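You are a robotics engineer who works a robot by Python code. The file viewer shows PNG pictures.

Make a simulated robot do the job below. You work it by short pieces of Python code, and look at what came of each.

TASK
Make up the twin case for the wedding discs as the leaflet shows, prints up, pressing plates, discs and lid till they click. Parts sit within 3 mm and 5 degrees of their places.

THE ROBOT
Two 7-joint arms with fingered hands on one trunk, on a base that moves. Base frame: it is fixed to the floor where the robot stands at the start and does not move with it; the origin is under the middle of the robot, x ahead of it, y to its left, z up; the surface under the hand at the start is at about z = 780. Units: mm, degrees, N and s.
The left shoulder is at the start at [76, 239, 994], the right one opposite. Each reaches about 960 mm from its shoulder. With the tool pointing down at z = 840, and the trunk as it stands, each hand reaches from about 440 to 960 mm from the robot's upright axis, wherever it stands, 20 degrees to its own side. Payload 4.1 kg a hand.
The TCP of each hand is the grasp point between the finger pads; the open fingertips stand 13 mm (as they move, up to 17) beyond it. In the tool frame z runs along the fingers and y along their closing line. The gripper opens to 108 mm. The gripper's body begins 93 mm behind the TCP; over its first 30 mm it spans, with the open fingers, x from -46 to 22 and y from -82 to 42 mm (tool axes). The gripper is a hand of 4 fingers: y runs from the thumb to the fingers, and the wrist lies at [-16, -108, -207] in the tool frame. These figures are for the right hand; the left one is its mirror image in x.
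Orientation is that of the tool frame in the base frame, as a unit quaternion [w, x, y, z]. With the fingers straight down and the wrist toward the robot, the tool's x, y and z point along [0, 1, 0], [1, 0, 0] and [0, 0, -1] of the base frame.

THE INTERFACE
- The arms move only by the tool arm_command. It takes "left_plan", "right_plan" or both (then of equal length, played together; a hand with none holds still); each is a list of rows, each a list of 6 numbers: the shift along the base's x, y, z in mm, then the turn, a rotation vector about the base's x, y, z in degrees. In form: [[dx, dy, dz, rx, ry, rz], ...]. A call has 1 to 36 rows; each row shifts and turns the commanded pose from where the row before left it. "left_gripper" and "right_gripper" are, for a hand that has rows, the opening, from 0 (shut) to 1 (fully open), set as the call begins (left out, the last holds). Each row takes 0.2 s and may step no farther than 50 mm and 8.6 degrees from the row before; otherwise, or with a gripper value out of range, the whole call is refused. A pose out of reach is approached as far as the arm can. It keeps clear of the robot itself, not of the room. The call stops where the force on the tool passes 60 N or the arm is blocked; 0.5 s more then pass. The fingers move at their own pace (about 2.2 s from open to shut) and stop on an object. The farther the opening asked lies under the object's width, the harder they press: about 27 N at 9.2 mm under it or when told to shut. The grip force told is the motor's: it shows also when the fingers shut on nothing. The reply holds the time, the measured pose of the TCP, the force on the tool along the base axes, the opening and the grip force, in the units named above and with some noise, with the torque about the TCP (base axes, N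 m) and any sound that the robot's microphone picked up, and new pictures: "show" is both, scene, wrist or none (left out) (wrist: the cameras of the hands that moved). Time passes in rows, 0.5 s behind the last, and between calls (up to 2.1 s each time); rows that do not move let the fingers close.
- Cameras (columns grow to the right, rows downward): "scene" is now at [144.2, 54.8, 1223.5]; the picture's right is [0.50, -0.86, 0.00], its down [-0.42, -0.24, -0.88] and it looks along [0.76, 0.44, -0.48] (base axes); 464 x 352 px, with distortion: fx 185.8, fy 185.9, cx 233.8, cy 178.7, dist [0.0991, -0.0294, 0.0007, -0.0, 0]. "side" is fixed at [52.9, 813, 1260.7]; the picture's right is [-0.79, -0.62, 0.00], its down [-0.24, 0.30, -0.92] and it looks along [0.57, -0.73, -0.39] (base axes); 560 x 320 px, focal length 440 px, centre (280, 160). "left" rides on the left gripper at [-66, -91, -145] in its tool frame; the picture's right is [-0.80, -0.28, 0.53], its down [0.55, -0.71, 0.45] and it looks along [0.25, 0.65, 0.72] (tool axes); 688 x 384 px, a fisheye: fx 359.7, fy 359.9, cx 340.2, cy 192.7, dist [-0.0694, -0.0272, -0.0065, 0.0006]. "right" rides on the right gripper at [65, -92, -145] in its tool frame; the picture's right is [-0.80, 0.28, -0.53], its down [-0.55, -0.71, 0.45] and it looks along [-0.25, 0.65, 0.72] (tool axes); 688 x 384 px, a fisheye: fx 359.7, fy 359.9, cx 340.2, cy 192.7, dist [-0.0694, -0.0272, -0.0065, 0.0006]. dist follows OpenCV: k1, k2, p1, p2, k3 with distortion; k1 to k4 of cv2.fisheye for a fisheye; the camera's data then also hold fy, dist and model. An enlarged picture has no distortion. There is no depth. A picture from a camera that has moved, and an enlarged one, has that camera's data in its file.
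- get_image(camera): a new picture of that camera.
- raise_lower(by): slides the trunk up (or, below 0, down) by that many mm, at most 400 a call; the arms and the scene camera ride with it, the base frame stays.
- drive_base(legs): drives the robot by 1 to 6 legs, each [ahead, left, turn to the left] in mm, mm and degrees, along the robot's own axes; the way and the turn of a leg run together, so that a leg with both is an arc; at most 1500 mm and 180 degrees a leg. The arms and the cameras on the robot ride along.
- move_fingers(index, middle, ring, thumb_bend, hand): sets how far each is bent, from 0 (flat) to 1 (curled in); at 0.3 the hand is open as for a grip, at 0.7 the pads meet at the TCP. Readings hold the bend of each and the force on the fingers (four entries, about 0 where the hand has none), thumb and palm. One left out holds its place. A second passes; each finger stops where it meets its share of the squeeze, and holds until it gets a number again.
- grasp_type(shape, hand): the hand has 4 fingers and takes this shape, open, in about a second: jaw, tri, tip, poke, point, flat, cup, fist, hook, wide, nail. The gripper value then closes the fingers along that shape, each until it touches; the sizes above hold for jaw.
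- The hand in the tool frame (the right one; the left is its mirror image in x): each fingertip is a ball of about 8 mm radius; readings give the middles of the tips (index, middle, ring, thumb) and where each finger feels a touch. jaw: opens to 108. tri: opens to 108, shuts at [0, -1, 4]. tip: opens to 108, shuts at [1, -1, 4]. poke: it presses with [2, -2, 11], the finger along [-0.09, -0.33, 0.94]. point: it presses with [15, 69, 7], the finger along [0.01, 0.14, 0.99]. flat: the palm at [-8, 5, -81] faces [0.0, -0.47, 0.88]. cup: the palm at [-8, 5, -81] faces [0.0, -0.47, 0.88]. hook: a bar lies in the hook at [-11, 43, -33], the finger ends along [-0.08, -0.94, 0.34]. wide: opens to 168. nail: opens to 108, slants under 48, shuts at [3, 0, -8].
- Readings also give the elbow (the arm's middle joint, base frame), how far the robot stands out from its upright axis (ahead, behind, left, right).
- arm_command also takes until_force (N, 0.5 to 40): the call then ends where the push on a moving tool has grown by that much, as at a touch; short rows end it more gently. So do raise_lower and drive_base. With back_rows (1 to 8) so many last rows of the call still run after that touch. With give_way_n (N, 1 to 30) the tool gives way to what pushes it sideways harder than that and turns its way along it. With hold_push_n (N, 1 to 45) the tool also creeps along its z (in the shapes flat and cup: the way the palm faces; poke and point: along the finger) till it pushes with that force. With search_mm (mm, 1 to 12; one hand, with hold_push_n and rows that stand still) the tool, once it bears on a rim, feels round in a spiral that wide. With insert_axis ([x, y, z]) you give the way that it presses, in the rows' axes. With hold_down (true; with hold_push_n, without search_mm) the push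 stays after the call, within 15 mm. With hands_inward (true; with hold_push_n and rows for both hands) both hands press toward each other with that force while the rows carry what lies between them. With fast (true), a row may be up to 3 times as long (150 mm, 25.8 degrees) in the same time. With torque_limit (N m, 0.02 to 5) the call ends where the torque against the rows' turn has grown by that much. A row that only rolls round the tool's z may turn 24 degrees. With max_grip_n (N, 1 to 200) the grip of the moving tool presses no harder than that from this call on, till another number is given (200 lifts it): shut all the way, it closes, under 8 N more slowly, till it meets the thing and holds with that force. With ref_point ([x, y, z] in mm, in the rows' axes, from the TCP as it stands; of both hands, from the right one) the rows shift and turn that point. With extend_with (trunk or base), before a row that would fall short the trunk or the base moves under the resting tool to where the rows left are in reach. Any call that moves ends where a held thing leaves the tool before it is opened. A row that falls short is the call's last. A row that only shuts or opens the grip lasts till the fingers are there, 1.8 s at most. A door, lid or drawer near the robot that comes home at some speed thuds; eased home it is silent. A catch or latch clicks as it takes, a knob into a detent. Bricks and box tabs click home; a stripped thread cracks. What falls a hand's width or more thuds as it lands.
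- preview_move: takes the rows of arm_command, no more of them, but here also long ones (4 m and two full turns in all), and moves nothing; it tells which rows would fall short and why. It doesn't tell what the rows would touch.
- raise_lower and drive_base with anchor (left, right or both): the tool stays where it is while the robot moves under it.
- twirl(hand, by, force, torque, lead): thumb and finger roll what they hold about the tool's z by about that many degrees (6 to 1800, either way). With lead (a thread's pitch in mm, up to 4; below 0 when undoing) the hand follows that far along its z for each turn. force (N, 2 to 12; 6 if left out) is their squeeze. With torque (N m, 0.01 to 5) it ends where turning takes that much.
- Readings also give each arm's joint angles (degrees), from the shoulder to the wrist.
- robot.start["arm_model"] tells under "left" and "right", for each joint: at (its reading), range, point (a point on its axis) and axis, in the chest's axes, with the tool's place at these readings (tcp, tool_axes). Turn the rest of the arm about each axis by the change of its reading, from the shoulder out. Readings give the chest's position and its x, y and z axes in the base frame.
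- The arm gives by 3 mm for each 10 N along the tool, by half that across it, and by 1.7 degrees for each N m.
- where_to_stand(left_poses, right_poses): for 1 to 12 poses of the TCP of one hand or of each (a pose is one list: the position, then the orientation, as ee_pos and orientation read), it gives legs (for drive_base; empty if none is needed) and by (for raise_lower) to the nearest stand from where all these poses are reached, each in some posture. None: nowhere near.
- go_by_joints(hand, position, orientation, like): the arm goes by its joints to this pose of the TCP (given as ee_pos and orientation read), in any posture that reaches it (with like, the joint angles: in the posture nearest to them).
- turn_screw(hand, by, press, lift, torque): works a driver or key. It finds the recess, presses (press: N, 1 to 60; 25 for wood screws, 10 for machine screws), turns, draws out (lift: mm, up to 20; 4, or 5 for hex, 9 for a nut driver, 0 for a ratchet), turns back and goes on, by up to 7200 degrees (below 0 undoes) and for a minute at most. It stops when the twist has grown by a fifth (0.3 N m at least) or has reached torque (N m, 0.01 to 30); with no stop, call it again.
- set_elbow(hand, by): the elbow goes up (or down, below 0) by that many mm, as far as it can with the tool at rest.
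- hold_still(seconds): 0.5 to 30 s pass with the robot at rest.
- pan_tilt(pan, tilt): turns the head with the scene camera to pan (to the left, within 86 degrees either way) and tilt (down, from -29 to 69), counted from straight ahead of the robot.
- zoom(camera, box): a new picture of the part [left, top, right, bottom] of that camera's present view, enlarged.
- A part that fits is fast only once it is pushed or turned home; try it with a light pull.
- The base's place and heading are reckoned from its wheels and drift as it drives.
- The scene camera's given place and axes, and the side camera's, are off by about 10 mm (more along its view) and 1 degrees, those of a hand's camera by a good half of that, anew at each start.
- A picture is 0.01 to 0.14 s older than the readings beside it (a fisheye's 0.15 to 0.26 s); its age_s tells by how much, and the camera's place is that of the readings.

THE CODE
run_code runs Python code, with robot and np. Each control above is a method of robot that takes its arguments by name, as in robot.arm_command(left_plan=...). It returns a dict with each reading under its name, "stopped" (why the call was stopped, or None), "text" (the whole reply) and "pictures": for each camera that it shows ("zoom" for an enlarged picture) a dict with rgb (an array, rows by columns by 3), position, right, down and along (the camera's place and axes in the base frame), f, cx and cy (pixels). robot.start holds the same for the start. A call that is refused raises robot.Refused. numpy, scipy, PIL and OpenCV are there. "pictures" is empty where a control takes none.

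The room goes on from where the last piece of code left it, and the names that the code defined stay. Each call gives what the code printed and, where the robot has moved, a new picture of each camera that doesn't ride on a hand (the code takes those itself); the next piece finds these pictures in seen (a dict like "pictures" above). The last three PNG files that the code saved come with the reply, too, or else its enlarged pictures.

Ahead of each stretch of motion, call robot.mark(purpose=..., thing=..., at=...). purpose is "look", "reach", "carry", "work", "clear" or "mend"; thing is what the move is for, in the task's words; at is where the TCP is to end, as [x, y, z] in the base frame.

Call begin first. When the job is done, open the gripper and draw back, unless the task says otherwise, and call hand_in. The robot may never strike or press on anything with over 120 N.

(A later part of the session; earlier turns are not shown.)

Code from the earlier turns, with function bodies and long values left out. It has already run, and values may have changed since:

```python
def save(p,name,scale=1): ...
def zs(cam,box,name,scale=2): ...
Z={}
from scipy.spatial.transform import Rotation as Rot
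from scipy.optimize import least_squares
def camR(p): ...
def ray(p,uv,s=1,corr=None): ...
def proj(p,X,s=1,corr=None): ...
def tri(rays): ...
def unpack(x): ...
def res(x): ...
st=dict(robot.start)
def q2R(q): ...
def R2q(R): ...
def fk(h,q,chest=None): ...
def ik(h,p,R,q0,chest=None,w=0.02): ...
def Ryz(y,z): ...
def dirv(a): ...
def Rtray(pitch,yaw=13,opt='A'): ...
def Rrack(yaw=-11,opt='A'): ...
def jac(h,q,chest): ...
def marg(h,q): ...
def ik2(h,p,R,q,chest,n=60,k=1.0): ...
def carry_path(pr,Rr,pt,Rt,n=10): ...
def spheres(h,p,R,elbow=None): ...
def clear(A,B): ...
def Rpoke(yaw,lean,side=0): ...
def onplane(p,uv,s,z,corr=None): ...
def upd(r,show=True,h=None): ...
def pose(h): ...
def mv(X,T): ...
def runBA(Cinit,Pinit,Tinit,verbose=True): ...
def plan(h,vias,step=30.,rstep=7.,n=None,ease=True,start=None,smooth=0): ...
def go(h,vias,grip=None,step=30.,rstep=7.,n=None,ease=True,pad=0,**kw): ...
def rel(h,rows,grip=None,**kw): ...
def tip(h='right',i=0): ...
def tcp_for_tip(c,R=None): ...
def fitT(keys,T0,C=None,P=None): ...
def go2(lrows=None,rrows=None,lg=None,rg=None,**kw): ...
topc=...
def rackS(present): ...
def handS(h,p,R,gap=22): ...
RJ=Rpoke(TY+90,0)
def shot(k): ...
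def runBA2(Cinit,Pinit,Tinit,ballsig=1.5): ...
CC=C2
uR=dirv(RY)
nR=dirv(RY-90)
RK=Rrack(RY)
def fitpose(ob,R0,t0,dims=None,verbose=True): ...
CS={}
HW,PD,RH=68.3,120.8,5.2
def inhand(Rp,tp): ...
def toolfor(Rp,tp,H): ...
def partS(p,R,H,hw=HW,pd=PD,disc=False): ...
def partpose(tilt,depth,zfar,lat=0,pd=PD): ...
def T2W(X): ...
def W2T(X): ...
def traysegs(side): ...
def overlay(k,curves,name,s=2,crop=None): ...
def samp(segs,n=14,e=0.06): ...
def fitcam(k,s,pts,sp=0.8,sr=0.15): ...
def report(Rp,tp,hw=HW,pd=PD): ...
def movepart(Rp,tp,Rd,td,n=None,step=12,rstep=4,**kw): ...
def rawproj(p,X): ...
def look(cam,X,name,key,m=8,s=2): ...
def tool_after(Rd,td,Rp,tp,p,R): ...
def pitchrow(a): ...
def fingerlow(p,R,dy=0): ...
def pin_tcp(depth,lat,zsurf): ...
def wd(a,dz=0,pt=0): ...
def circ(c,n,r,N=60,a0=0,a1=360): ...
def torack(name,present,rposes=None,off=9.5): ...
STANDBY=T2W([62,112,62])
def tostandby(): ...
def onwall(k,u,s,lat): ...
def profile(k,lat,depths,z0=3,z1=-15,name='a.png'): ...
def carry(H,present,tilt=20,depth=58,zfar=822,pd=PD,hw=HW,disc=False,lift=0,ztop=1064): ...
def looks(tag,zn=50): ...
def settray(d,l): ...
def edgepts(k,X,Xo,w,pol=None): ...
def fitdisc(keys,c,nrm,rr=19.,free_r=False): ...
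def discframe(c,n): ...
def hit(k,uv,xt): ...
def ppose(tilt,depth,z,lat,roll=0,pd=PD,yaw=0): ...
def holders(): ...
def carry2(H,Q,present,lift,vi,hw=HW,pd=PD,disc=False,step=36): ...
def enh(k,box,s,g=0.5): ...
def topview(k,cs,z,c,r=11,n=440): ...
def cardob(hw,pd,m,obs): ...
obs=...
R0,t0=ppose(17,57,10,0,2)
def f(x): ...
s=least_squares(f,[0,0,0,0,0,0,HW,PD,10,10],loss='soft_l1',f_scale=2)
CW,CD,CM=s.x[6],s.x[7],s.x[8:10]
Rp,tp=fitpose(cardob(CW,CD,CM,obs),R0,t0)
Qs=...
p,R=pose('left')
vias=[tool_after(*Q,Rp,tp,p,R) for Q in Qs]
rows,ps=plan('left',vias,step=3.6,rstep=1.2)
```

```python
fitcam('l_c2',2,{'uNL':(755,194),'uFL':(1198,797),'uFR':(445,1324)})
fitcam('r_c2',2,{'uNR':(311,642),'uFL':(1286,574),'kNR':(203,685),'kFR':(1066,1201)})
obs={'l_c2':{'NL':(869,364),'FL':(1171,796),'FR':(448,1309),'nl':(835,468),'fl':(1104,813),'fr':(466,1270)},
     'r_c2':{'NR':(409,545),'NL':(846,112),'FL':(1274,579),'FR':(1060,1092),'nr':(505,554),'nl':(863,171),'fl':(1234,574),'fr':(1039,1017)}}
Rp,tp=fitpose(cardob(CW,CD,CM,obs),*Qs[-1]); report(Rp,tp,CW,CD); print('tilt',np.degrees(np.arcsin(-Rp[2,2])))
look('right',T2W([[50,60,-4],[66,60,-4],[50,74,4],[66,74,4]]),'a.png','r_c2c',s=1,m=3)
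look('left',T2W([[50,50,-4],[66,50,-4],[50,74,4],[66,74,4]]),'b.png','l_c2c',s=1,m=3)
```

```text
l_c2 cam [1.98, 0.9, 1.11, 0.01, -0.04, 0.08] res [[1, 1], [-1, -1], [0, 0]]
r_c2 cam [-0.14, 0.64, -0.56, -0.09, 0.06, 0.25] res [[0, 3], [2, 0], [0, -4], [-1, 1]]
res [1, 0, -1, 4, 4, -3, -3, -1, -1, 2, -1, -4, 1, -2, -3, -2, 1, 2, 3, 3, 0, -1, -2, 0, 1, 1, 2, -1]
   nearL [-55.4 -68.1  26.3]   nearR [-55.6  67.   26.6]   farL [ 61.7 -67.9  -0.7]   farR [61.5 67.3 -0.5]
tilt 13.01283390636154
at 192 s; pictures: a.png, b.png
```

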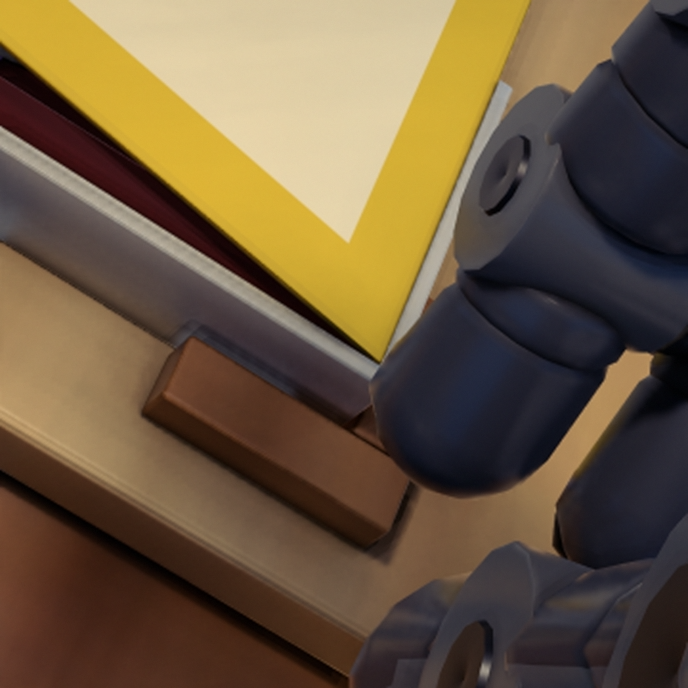

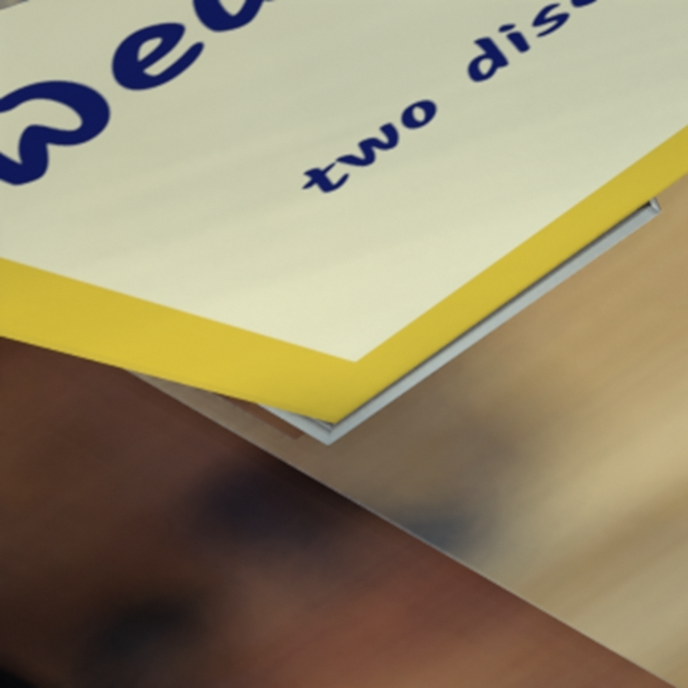

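```python
pp=pin_tcp(37,-6,5.1)+[0,0,5.0]
robot.mark(purpose='reach',thing='card',at=pp.tolist())
rr_,_=plan('right',[(pp+0.3*(STANDBY-pp)+[0,0,14],RJ),(pp,RJ)],step=22)
rel('right',rr_,grip=0.05)
print(W2T(tip()))
robot.mark(purpose='work',thing='card',at=(pp-[0,0,3]).tolist())
r=rel('right',[[0,0,-1.2]]*2+[[0,0,0]]*4,hold_push_n=3,hold_down=True); print(W2T(tip()))
if st['right_ft_force'][2]>1.8:
    p,R=pose('left')
    rows=[wd(0)]*2+[wd(2,0,1),wd(3,-1,1.5),wd(3,-1.5,1.5),wd(3,-1.5,1),wd(3,-1),wd(4),wd(8),wd(12,3)]
    robot.mark(purpose='clear',thing='card',at=(p+np.sum(rows,0)[:3]).tolist())
    r=rel('left',rows,grip=0.07); print(st['right_ee_pos'],st['right_ft_force'],st['right_finger forces'])
```

```text
t 194.3 stopped: None
  right [595.4, 117.3, 827.5] F [0.2, -0.8, -0.4] gap 4.7 grip 0.0 ff [0.1, 0.0, 0.1, 0.0, 0.1, 0.1] q [98, 30, -96, 70, -37, 54, 114]
  > right joints allow a turn about the tool's z of: [70.0, -70.0]
[39.9 -7.2 17.7]
t 196.0 stopped: None
  right [595.5, 116.9, 824.6] F [1.1, 1.6, 2.6] gap 5.2 grip 0.1 ff [3.9, 0.0, 0.1, 0.0, 0.1, 0.0] q [98, 30, -96, 70, -37, 54, 114]
  > right joints allow a turn about the tool's z of: [70.0, -70.0]
[37.7 -5.5 14.5]
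t 200.0 stopped: None
  left [463.8, 92.9, 829.9] F [-0.5, -0.5, -0.2] gap 8.0 grip 0.1 ff [0.0, 0.0, 0.0, 0.1, 0.1, 0.0] q [122, 32, -107, 127, -98, 74, 130]
  > left joints allow a turn about the tool's z of: [80.0, -50.0]
[595.0, 116.4, 818.2] [0.6, -0.5, 4.2] [0.0, 1.1, 0.0, 0.0, 3.3, 0.1]
at 200 s; pictures: scene, side
```

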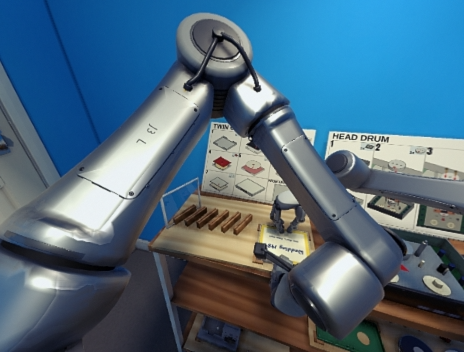

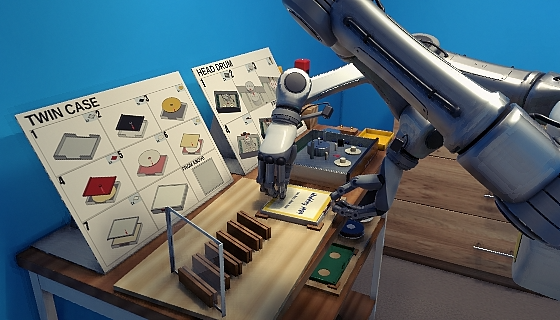

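```python
look('left',T2W([[-72,-80,-9],[72,-80,-9],[-72,80,0],[72,80,0]]),'a.png','l_c3')
look('right',T2W([[-66,72,-4],[50,72,-4],[-66,-72,0],[50,-72,0]]),'b.png','r_c3')
```

```text
at 200 s; pictures: a.png, b.png
```

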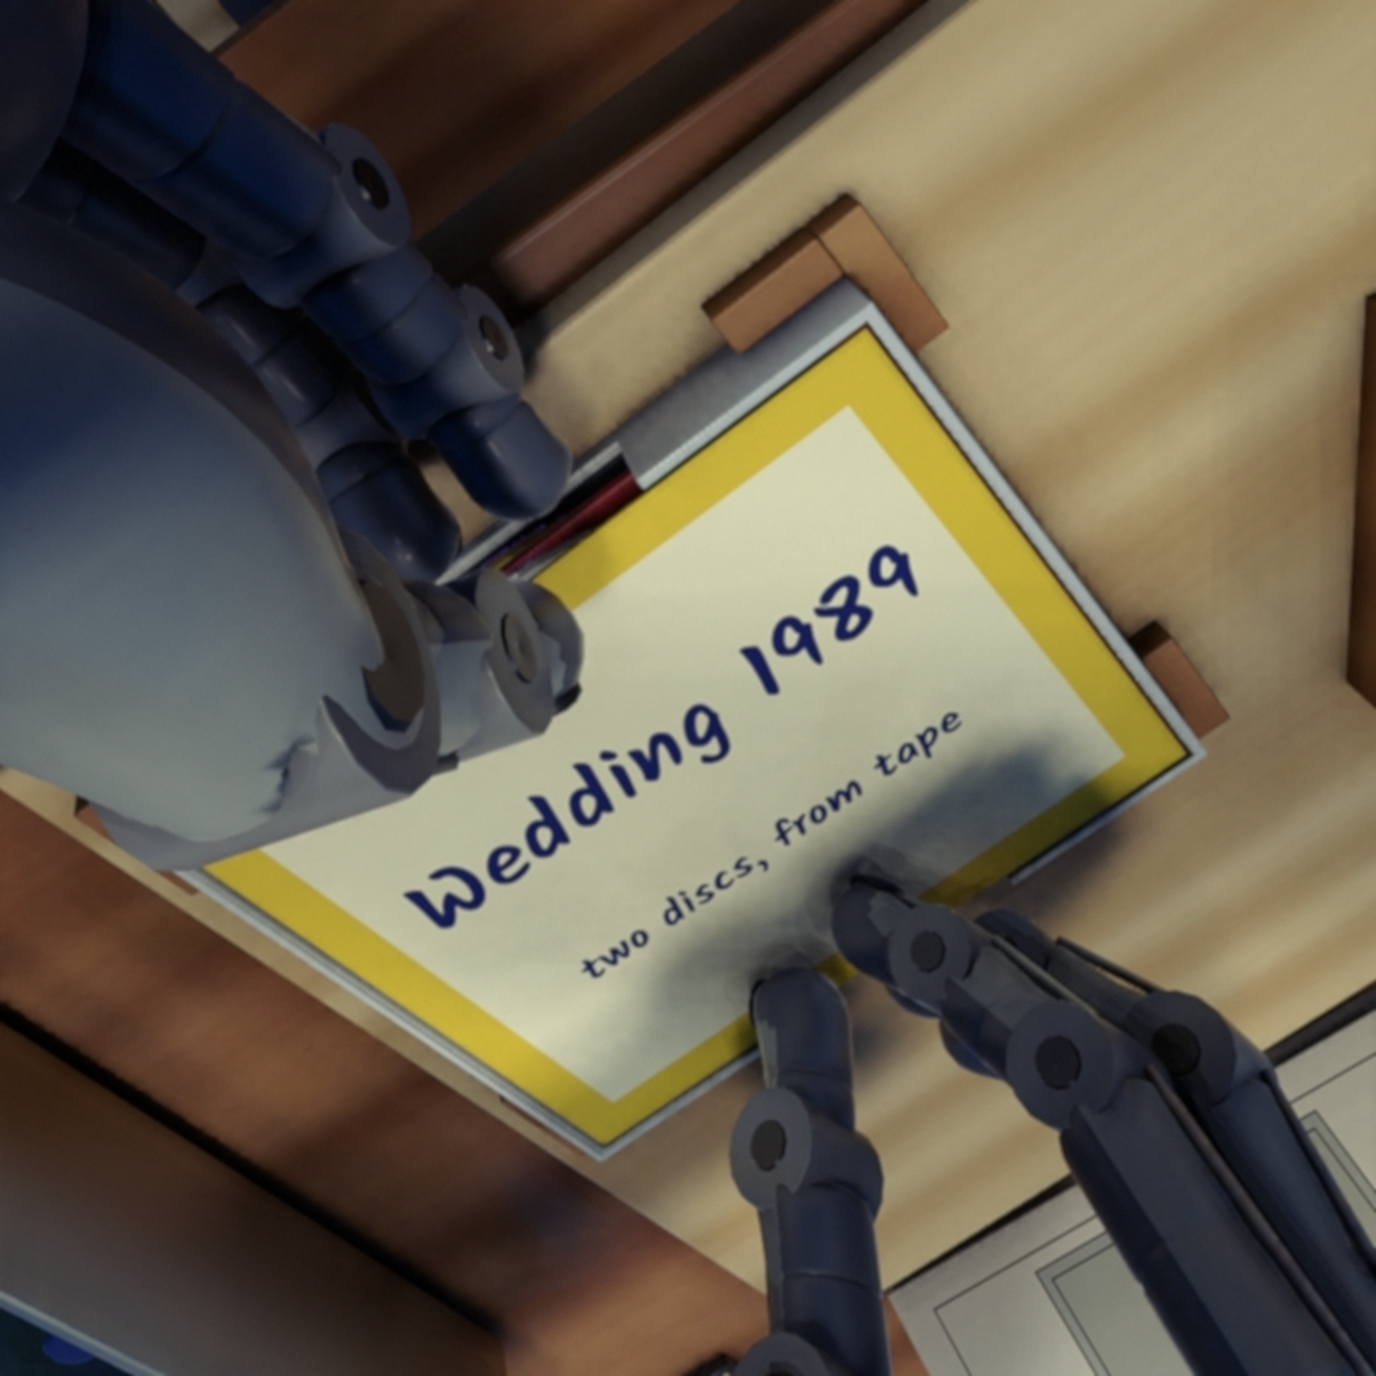

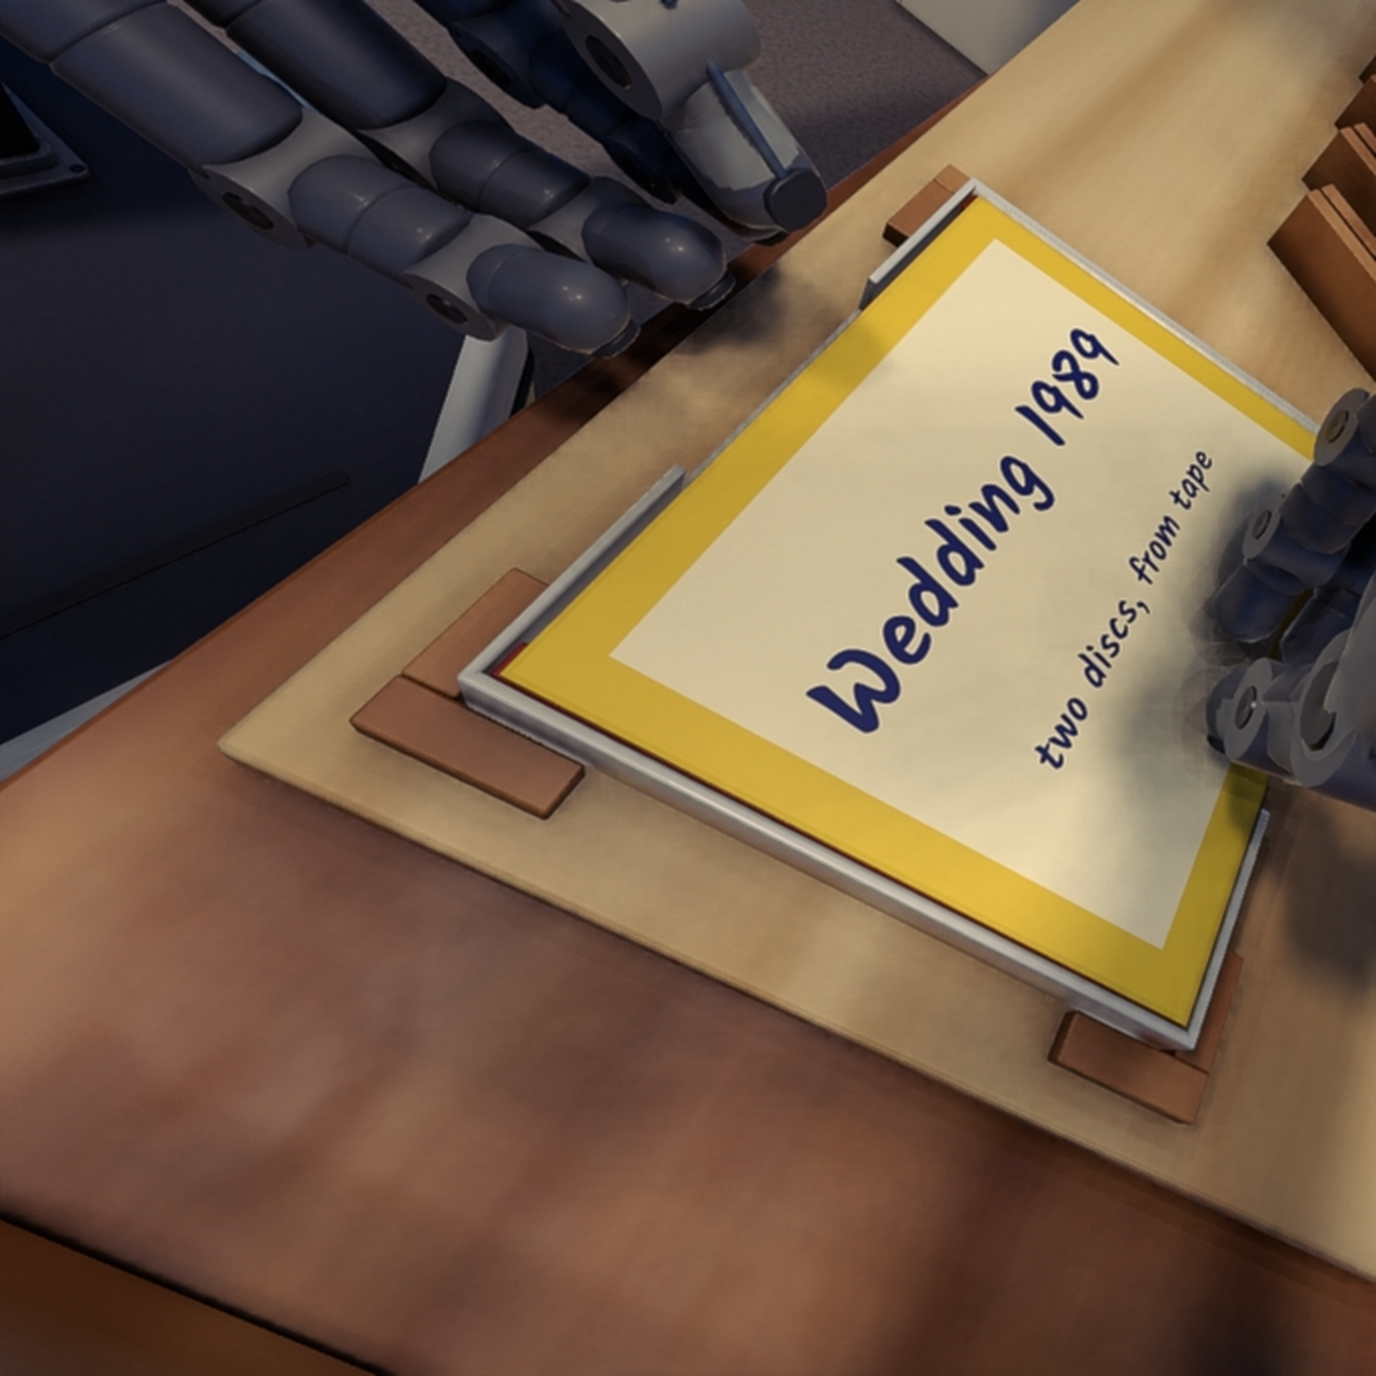

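```python
Z['s_l0']=zs('side',[150,195,250,320],'a.png',3)
Z['s_l1']=zs('side',[195,225,245,262],'b.png',2)
zs('side',[85,170,210,255],'c.png',2)
```

```text
at 200 s; pictures: a.png, b.png, c.png
```

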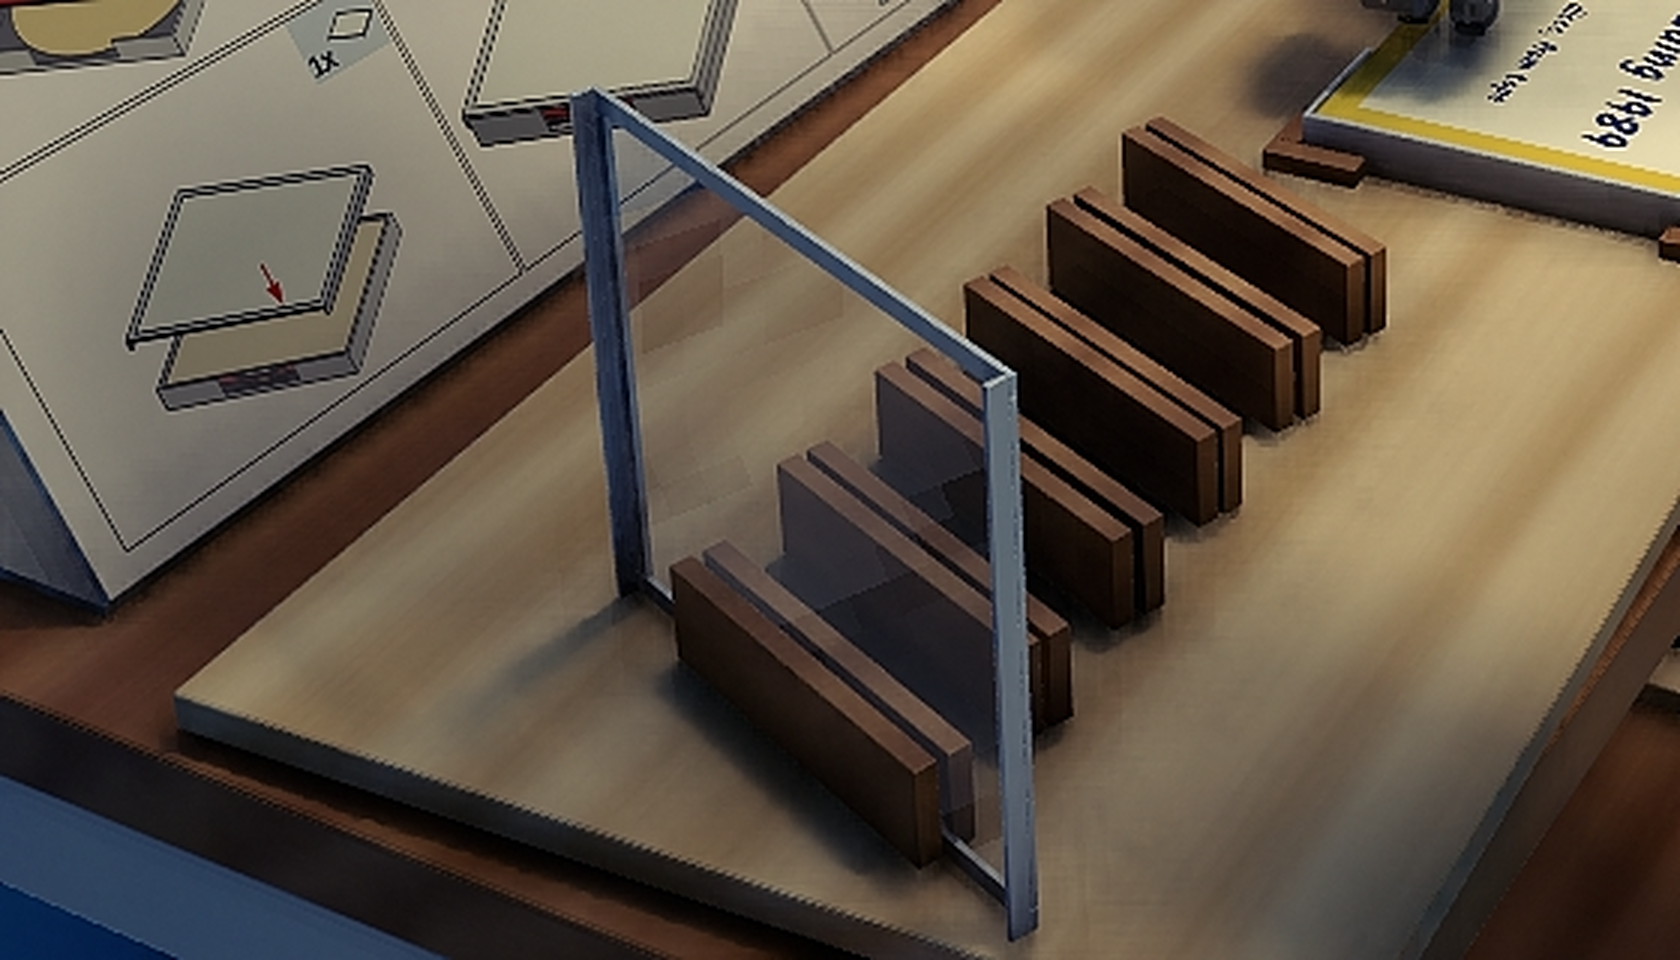

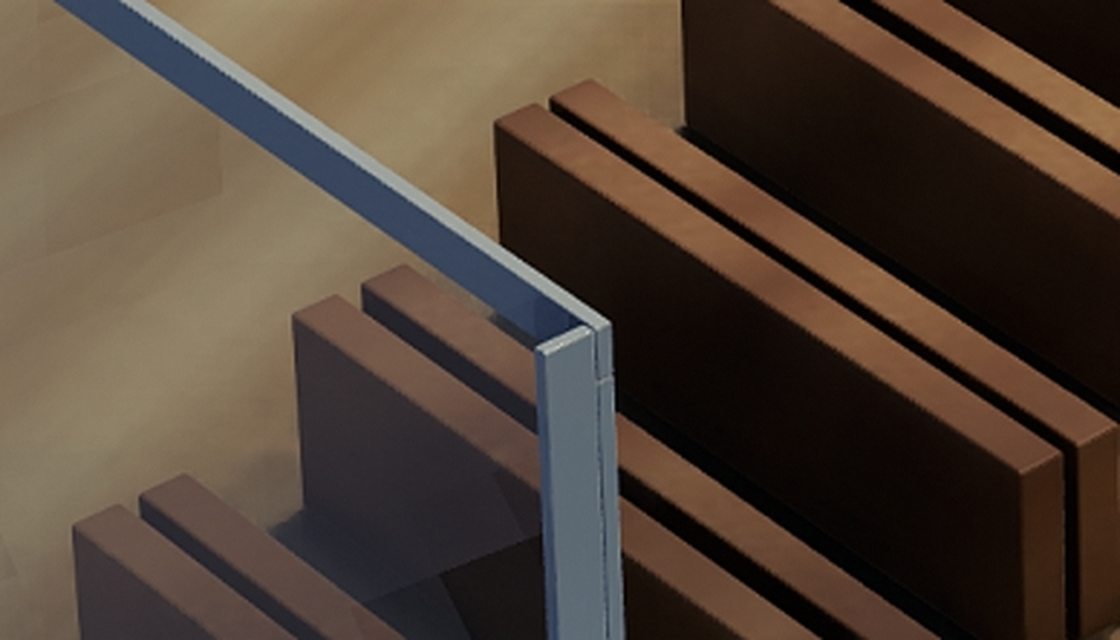

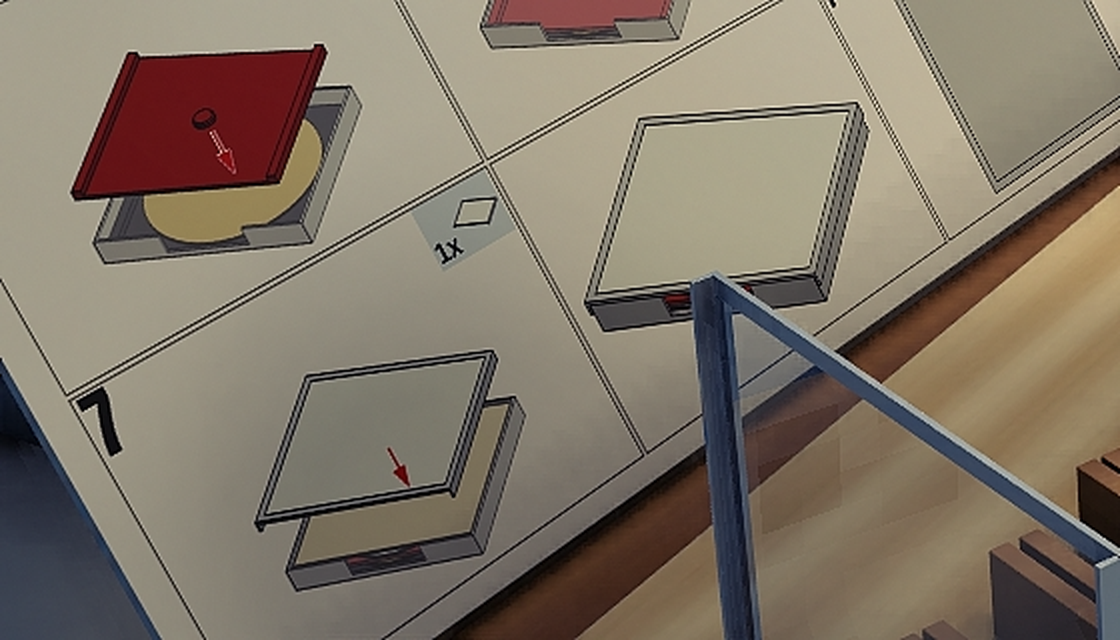

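```python
rrows=tostandby()
pr,_=pose('right'); _,rposes=plan('right',[(pr+[0,0,14],RJ),(0.5*(pr+STANDBY)+[0,0,18],RJ),(STANDBY,RJ)],step=26)
lrows,hov,ok=torack('lid',['lid'],rposes,9.5); print(hov)
print(np.round(lrows,0))
p0,R0=pose('left'); qq=np.array(st['left_joint angles']); P=p0.copy(); Rr=R0.copy()
for row in lrows:
    P=P+row[:3]; Rr=Rot.from_rotvec(np.radians(row[3:])).as_matrix()@Rr
    qq,e,pts=ik2('left',P,Rr,qq,np.array(st['chest position']),n=8)
    S=spheres('left',P,Rr,pts[3]); print(np.round(qq).astype(int),round(clear(S,np.vstack([holders(),rackS(['lid'])]))),round((S[:,2]-S[:,3]).min()))
```

```text
17 rack [326, 323, 314, 300, 282, 260, 235, 208, 181, 155, 129, 103, 79, 61, 48, 40, 26, 12]
right [109, 108, 107, 113, 127, 148, 174, 197, 213, 229, 245, 264, 284, 305, 309, 308, 295, 283]
every row is in reach
[516.8 437.1 941.7]
[[ -2.   3.  17.   1.   2.  -3.]
 [ -3.   9.  32.   3.   4.  -5.]
 [ -1.  13.  22.   3.   4.  -6.]
 [  1.  17.  19.   3.   4.  -6.]
 [  2.  21.  17.   3.   4.  -6.]
 [  2.  24.  15.   3.   4.  -6.]
 [  3.  26.  12.   3.   4.  -6.]
 [  3.  26.   8.   3.   4.  -6.]
 [  3.  26.   4.   3.   4.  -6.]
 [  3.  26.   0.   3.   4.  -6.]
 [  5.  28.   0.   3.   4.  -6.]
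 [  6.  29.   0.   3.   4.  -6.]
 [  6.  28.   0.   3.   4.  -6.]
 [  7.  26.   0.   3.   4.  -6.]
 [  7.  22.   0.   3.   4.  -6.]
 [  7.  14. -16.   3.   3.  -5.]
 [  4.   6. -18.   1.   2.  -3.]]
[ 123   36 -106  128  -95   74  123] 149 809
[ 125   42 -104  128  -89   74  110] 147 842
[ 126   48 -103  129  -85   76   97] 143 866
[ 127   54 -103  129  -81   78   83] 138 887
[ 127   60 -102  128  -78   81   69] 135 906
[ 127   65 -102  127  -76   84   55] 134 923
[ 127   70 -103  126  -75   88   41] 137 938
[ 128   74 -104  124  -75   91   28] 142 949
[ 128   78 -106  122  -75   94   15] 143 956
[ 129   80 -108  120  -77   96    3] 129 960
[ 130   83 -111  118  -79   98   -9] 103 963
[ 131   85 -113  115  -81  100  -22] 79 966
[ 131   86 -115  113  -84  101  -34] 61 969
[ 132   87 -117  110  -88  102  -45] 53 972
[ 132   87 -119  107  -91  102  -56] 52 974
[ 130   87 -119  106  -93  100  -63] 41 960
[ 127   86 -119  106  -95   99  -65] 27 943
at 200 s; pictures: scene, side
```

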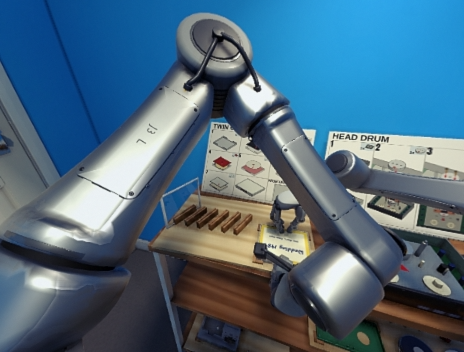

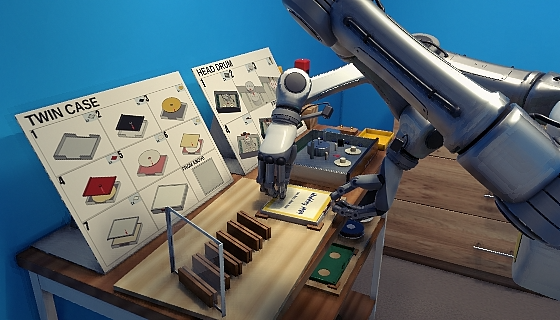

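```python
robot.mark(purpose='reach',thing='lid',at=hov.tolist())
if ok: r=go2(lrows+[[0]*6],rrows,lg=0.11,rg=0.05)
```

```text
t 204.6 stopped: None
  left [517.0, 435.4, 940.0] F [0.7, 0.0, 0.7] gap 11.8 grip 0.1 ff [0.1, 0.0, 0.1, 0.0, 0.0, 0.0] q [122, 87, -112, 107, -96, 102, -65]
  right [638.6, 16.1, 867.1] F [-1.2, 0.4, -0.2] gap 5.2 grip 0.0 ff [0.1, 0.1, 0.1, 0.0, 0.1, 0.1] q [97, 40, -94, 68, -35, 64, 106]
  > left joints allow a turn about the tool's z of: [90.0, -250.0]
  > right joints allow a turn about the tool's z of: [70.0, -70.0]
at 205 s; pictures: scene, side
```

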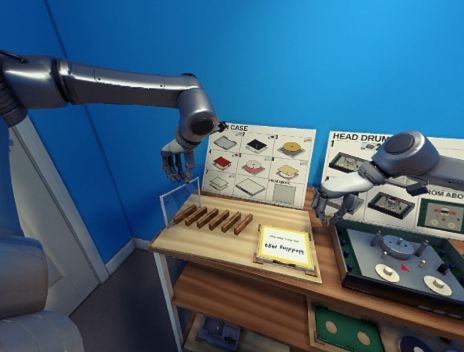

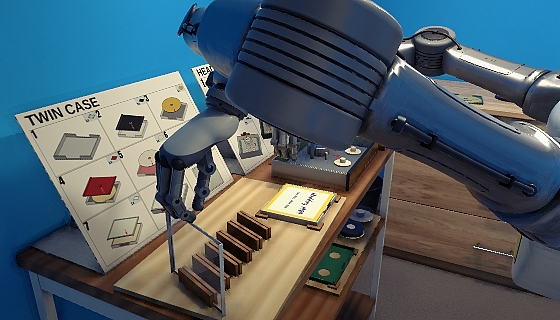

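```python
X=[topc['lid']+a*uR+b*nR+[0,0,c] for a in(-80,80) for b in(-20,20) for c in (0,-125)]
look('left',np.array(X),'a.png','l_d0')
look('right',T2W([[-72,80,-9],[72,80,-9],[-72,-80,0],[72,-80,0]]),'b.png','r_c4')
```

```text
at 205 s; pictures: a.png, b.png
```

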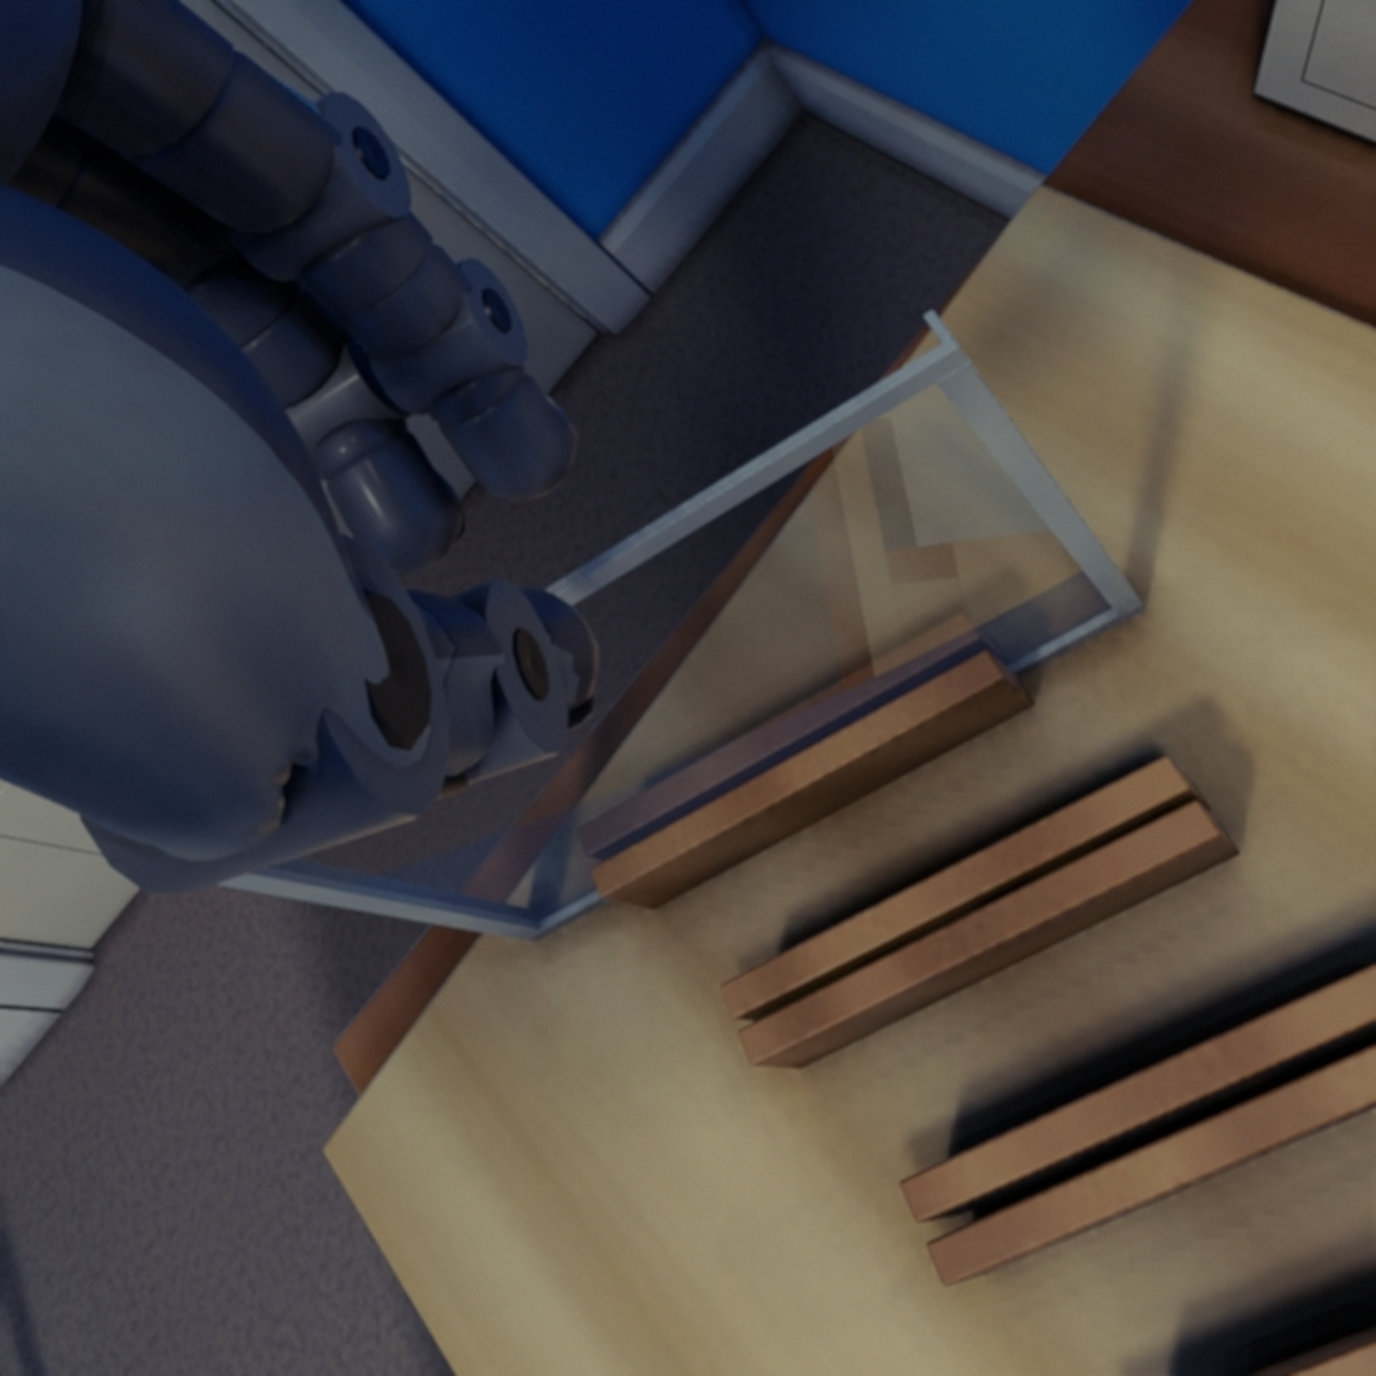

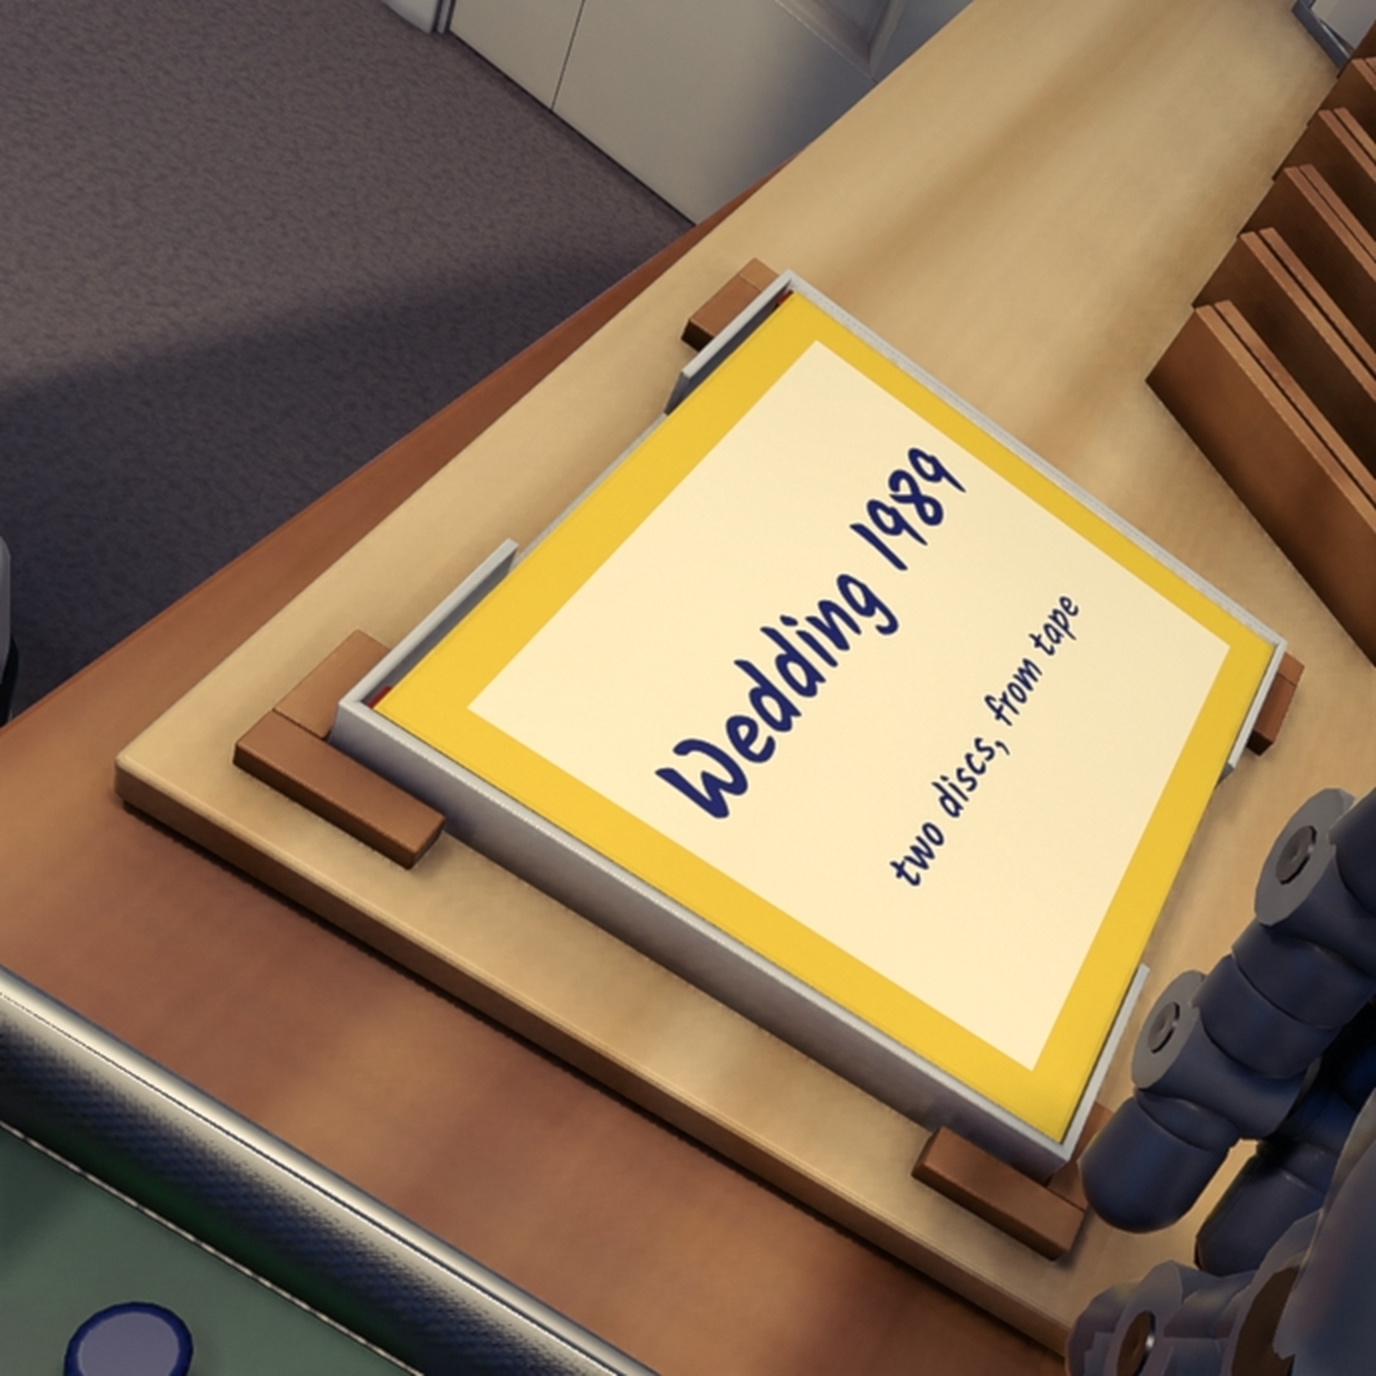

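```python
k='l_d0'; cc=CC['l']
a=onplane(Z[k],(1145,608),2,790.6,cc); b=onplane(Z[k],(537,940),2,790.6,cc); print('bottom',a,b,np.linalg.norm(a-b),(a+b)/2)
for zt in (916.5,917.5,918.5):
    t=onplane(Z[k],(960,347),2,zt,cc); f1=onplane(Z[k],(932,309),2,zt,cc); f2=onplane(Z[k],(923,314),2,zt,cc); m=onplane(Z[k],(560,581),2,zt,cc)
    print('top',t,'mid',t-72.75*uR,(t-a)@uR,(t-a)@nR,'flange',((f1-t)@nR).round(1),((f2-f1)@uR).round(1),'back edge near mid',m,((m-t)@nR).round(1))
p,R=pose('left'); print(p,Z[k]['position']-R@np.array([-66,-91,-145]))
look('left',np.array([t+[8,12,6],t-[14,8,10]]),'a.png','l_d0c',s=1,m=4)
```

```text
bottom [578.6 429.3 790.6] [433.7 449.8 790.6] 146.2964317751262 [506.1 439.6 790.6]
top [579.1 429.7 916.5] mid [507.1 439.9 916.5] 0.485108821705129 -0.4213589390130056 flange -6.8 -1.3 back edge near mid [517.3 440.3 916.5] -1.7
top [579.  429.2 917.5] mid [507.  439.4 917.5] 0.49238393857672985 0.11593709916097812 flange -6.8 -1.3 back edge near mid [517.6 439.7 917.5] -1.7
top [579.  428.6 918.5] mid [507.  438.9 918.5] 0.4996590554482022 0.6532331373348653 flange -6.7 -1.3 back edge near mid [517.9 439.1 918.5] -1.7
[517.  435.4 940. ] [517.7 436.1 940.2]
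at 205 s; pictures: a.png
```

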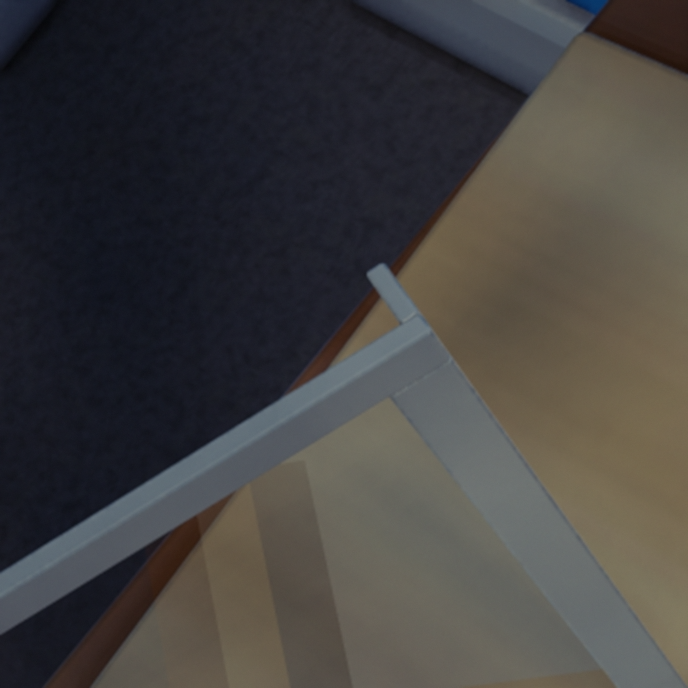

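```python
topc['lid']=np.array([506.8,440.1,917.5])
g=topc['lid']+9.5*uR; g[2]=909.8
p,R=pose('left'); ps=np.array([517.4,436.0,940.2])
lrows,_=plan('left',[(g+[0,0,17],RK),(g,RK)],step=9,start=(ps,R))
robot.mark(purpose='reach',thing='lid',at=g.tolist())
r=rel('left',lrows)
p,R=pose('left'); print(g,p-g)
if np.linalg.norm(st['left_ft_force'])<3 and abs((p-g)@nR)<2.5:
    r=rel('left',[[0,0,0]]*2,grip=0)
LW,LD=72.8,126.3
Hl=(Rot.from_euler('xz',[1.5,-5.8],degrees=True).as_matrix(),np.array([9.5,-0.9,-8.2]))
rows,pe,ok=carry2(Hl,ppose(15,63.5,17,-0.4,0,pd=LD),[],(5,10,15,20),[(0.08,-2,995,.06),(0.52,-6,990,.50),(0.93,-3,905,.9)],hw=LW,pd=LD)
```

```text
t 205.9 stopped: None
  left [514.8, 440.0, 909.1] F [0.1, -0.3, -0.4] gap 11.8 grip 0.0 ff [0.0, 0.0, 0.0, 0.1, 0.0, 0.1] q [119, 87, -113, 108, -98, 99, -62]
  > left joints allow a turn about the tool's z of: [90.0, -250.0]
[516.2 438.8 909.8] [-1.4  1.2 -0.7]
t 207.2 stopped: None
  left [514.6, 440.1, 909.0] F [-0.8, -0.9, -0.1] gap 0.0 grip 17.9 ff [10.0, 3.0, 4.0, 0.0, 16.8, 0.0] q [119, 87, -113, 108, -98, 99, -62]
  > left joints allow a turn about the tool's z of: [90.0, -250.0]
18 rack [11, 28, 45, 44, 43, 43, 42, 42, 50, 62, 73, 79, 80, 77, 69, 56, 43, 28, 25]
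right [295, 301, 310, 312, 296, 272, 245, 216, 186, 156, 128, 100, 75, 54, 36, 25, 22, 33, 43] 
lowest [841, 856, 872, 868, 866, 865, 866, 868, 871, 876, 880, 881, 879, 875, 869, 862, 853, 835, 825] end [497.2 103.6 853. ]
every row is in reach
at 207 s; pictures: scene, side
```

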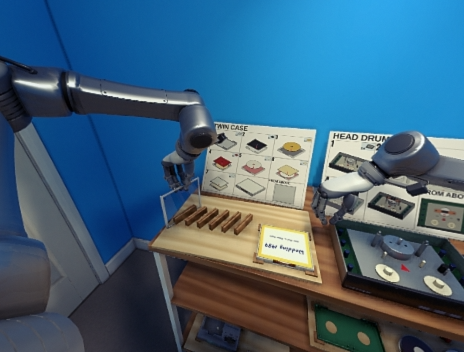

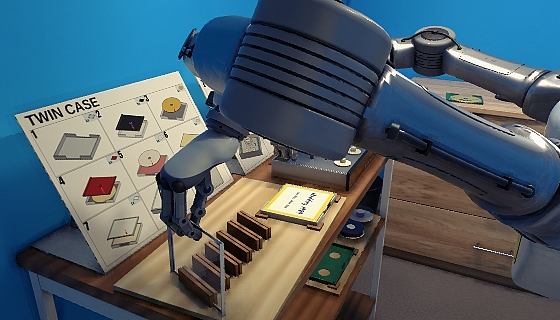

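```python
robot.mark(purpose='carry',thing='lid',at=pe.tolist())
if ok: r=go2(rows+[[0]*6],[[0,0,0]],rg=0.05)
```

```text
t 213.1 stopped: None
  left [499.6, 103.4, 854.6] F [-0.1, 0.0, -0.2] gap 0.0 grip 18.2 ff [10.6, 2.6, 1.2, 0.1, 14.1, 0.0] q [121, 38, -105, 126, -102, 77, 126]
  right [638.3, 15.8, 867.2] F [0.9, 0.1, 0.3] gap 5.2 grip 0.0 ff [0.0, 0.0, 0.1, 0.0, 0.1, 0.0] q [97, 40, -94, 68, -35, 64, 106]
  > left joints allow a turn about the tool's z of: [90.0, -50.0]
  > right joints allow a turn about the tool's z of: [70.0, -70.0]
at 213 s; pictures: scene, side
```

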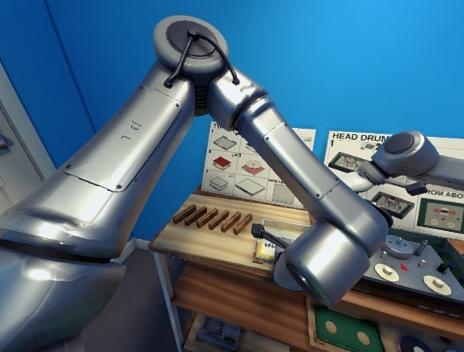

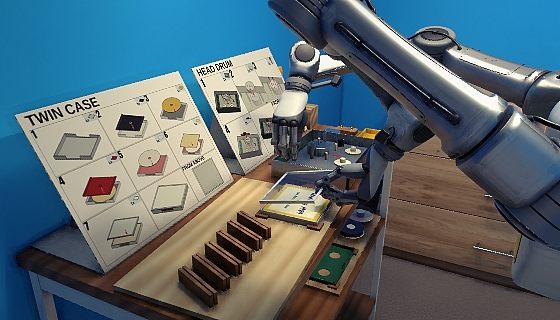

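```python
def looksL(tag,zn,zf):
    look('left',T2W([[-72,-80,-9],[72,-80,-9],[-60,10,zn],[66,74,zf]]),'a.png','l_'+tag)
    look('right',T2W([[-72,80,-9],[72,80,-9],[-60,-74,zn],[72,-80,zf]]),'b.png','r_'+tag)
looksL('d1',55,18)
```

```text
at 213 s; pictures: a.png, b.png
```

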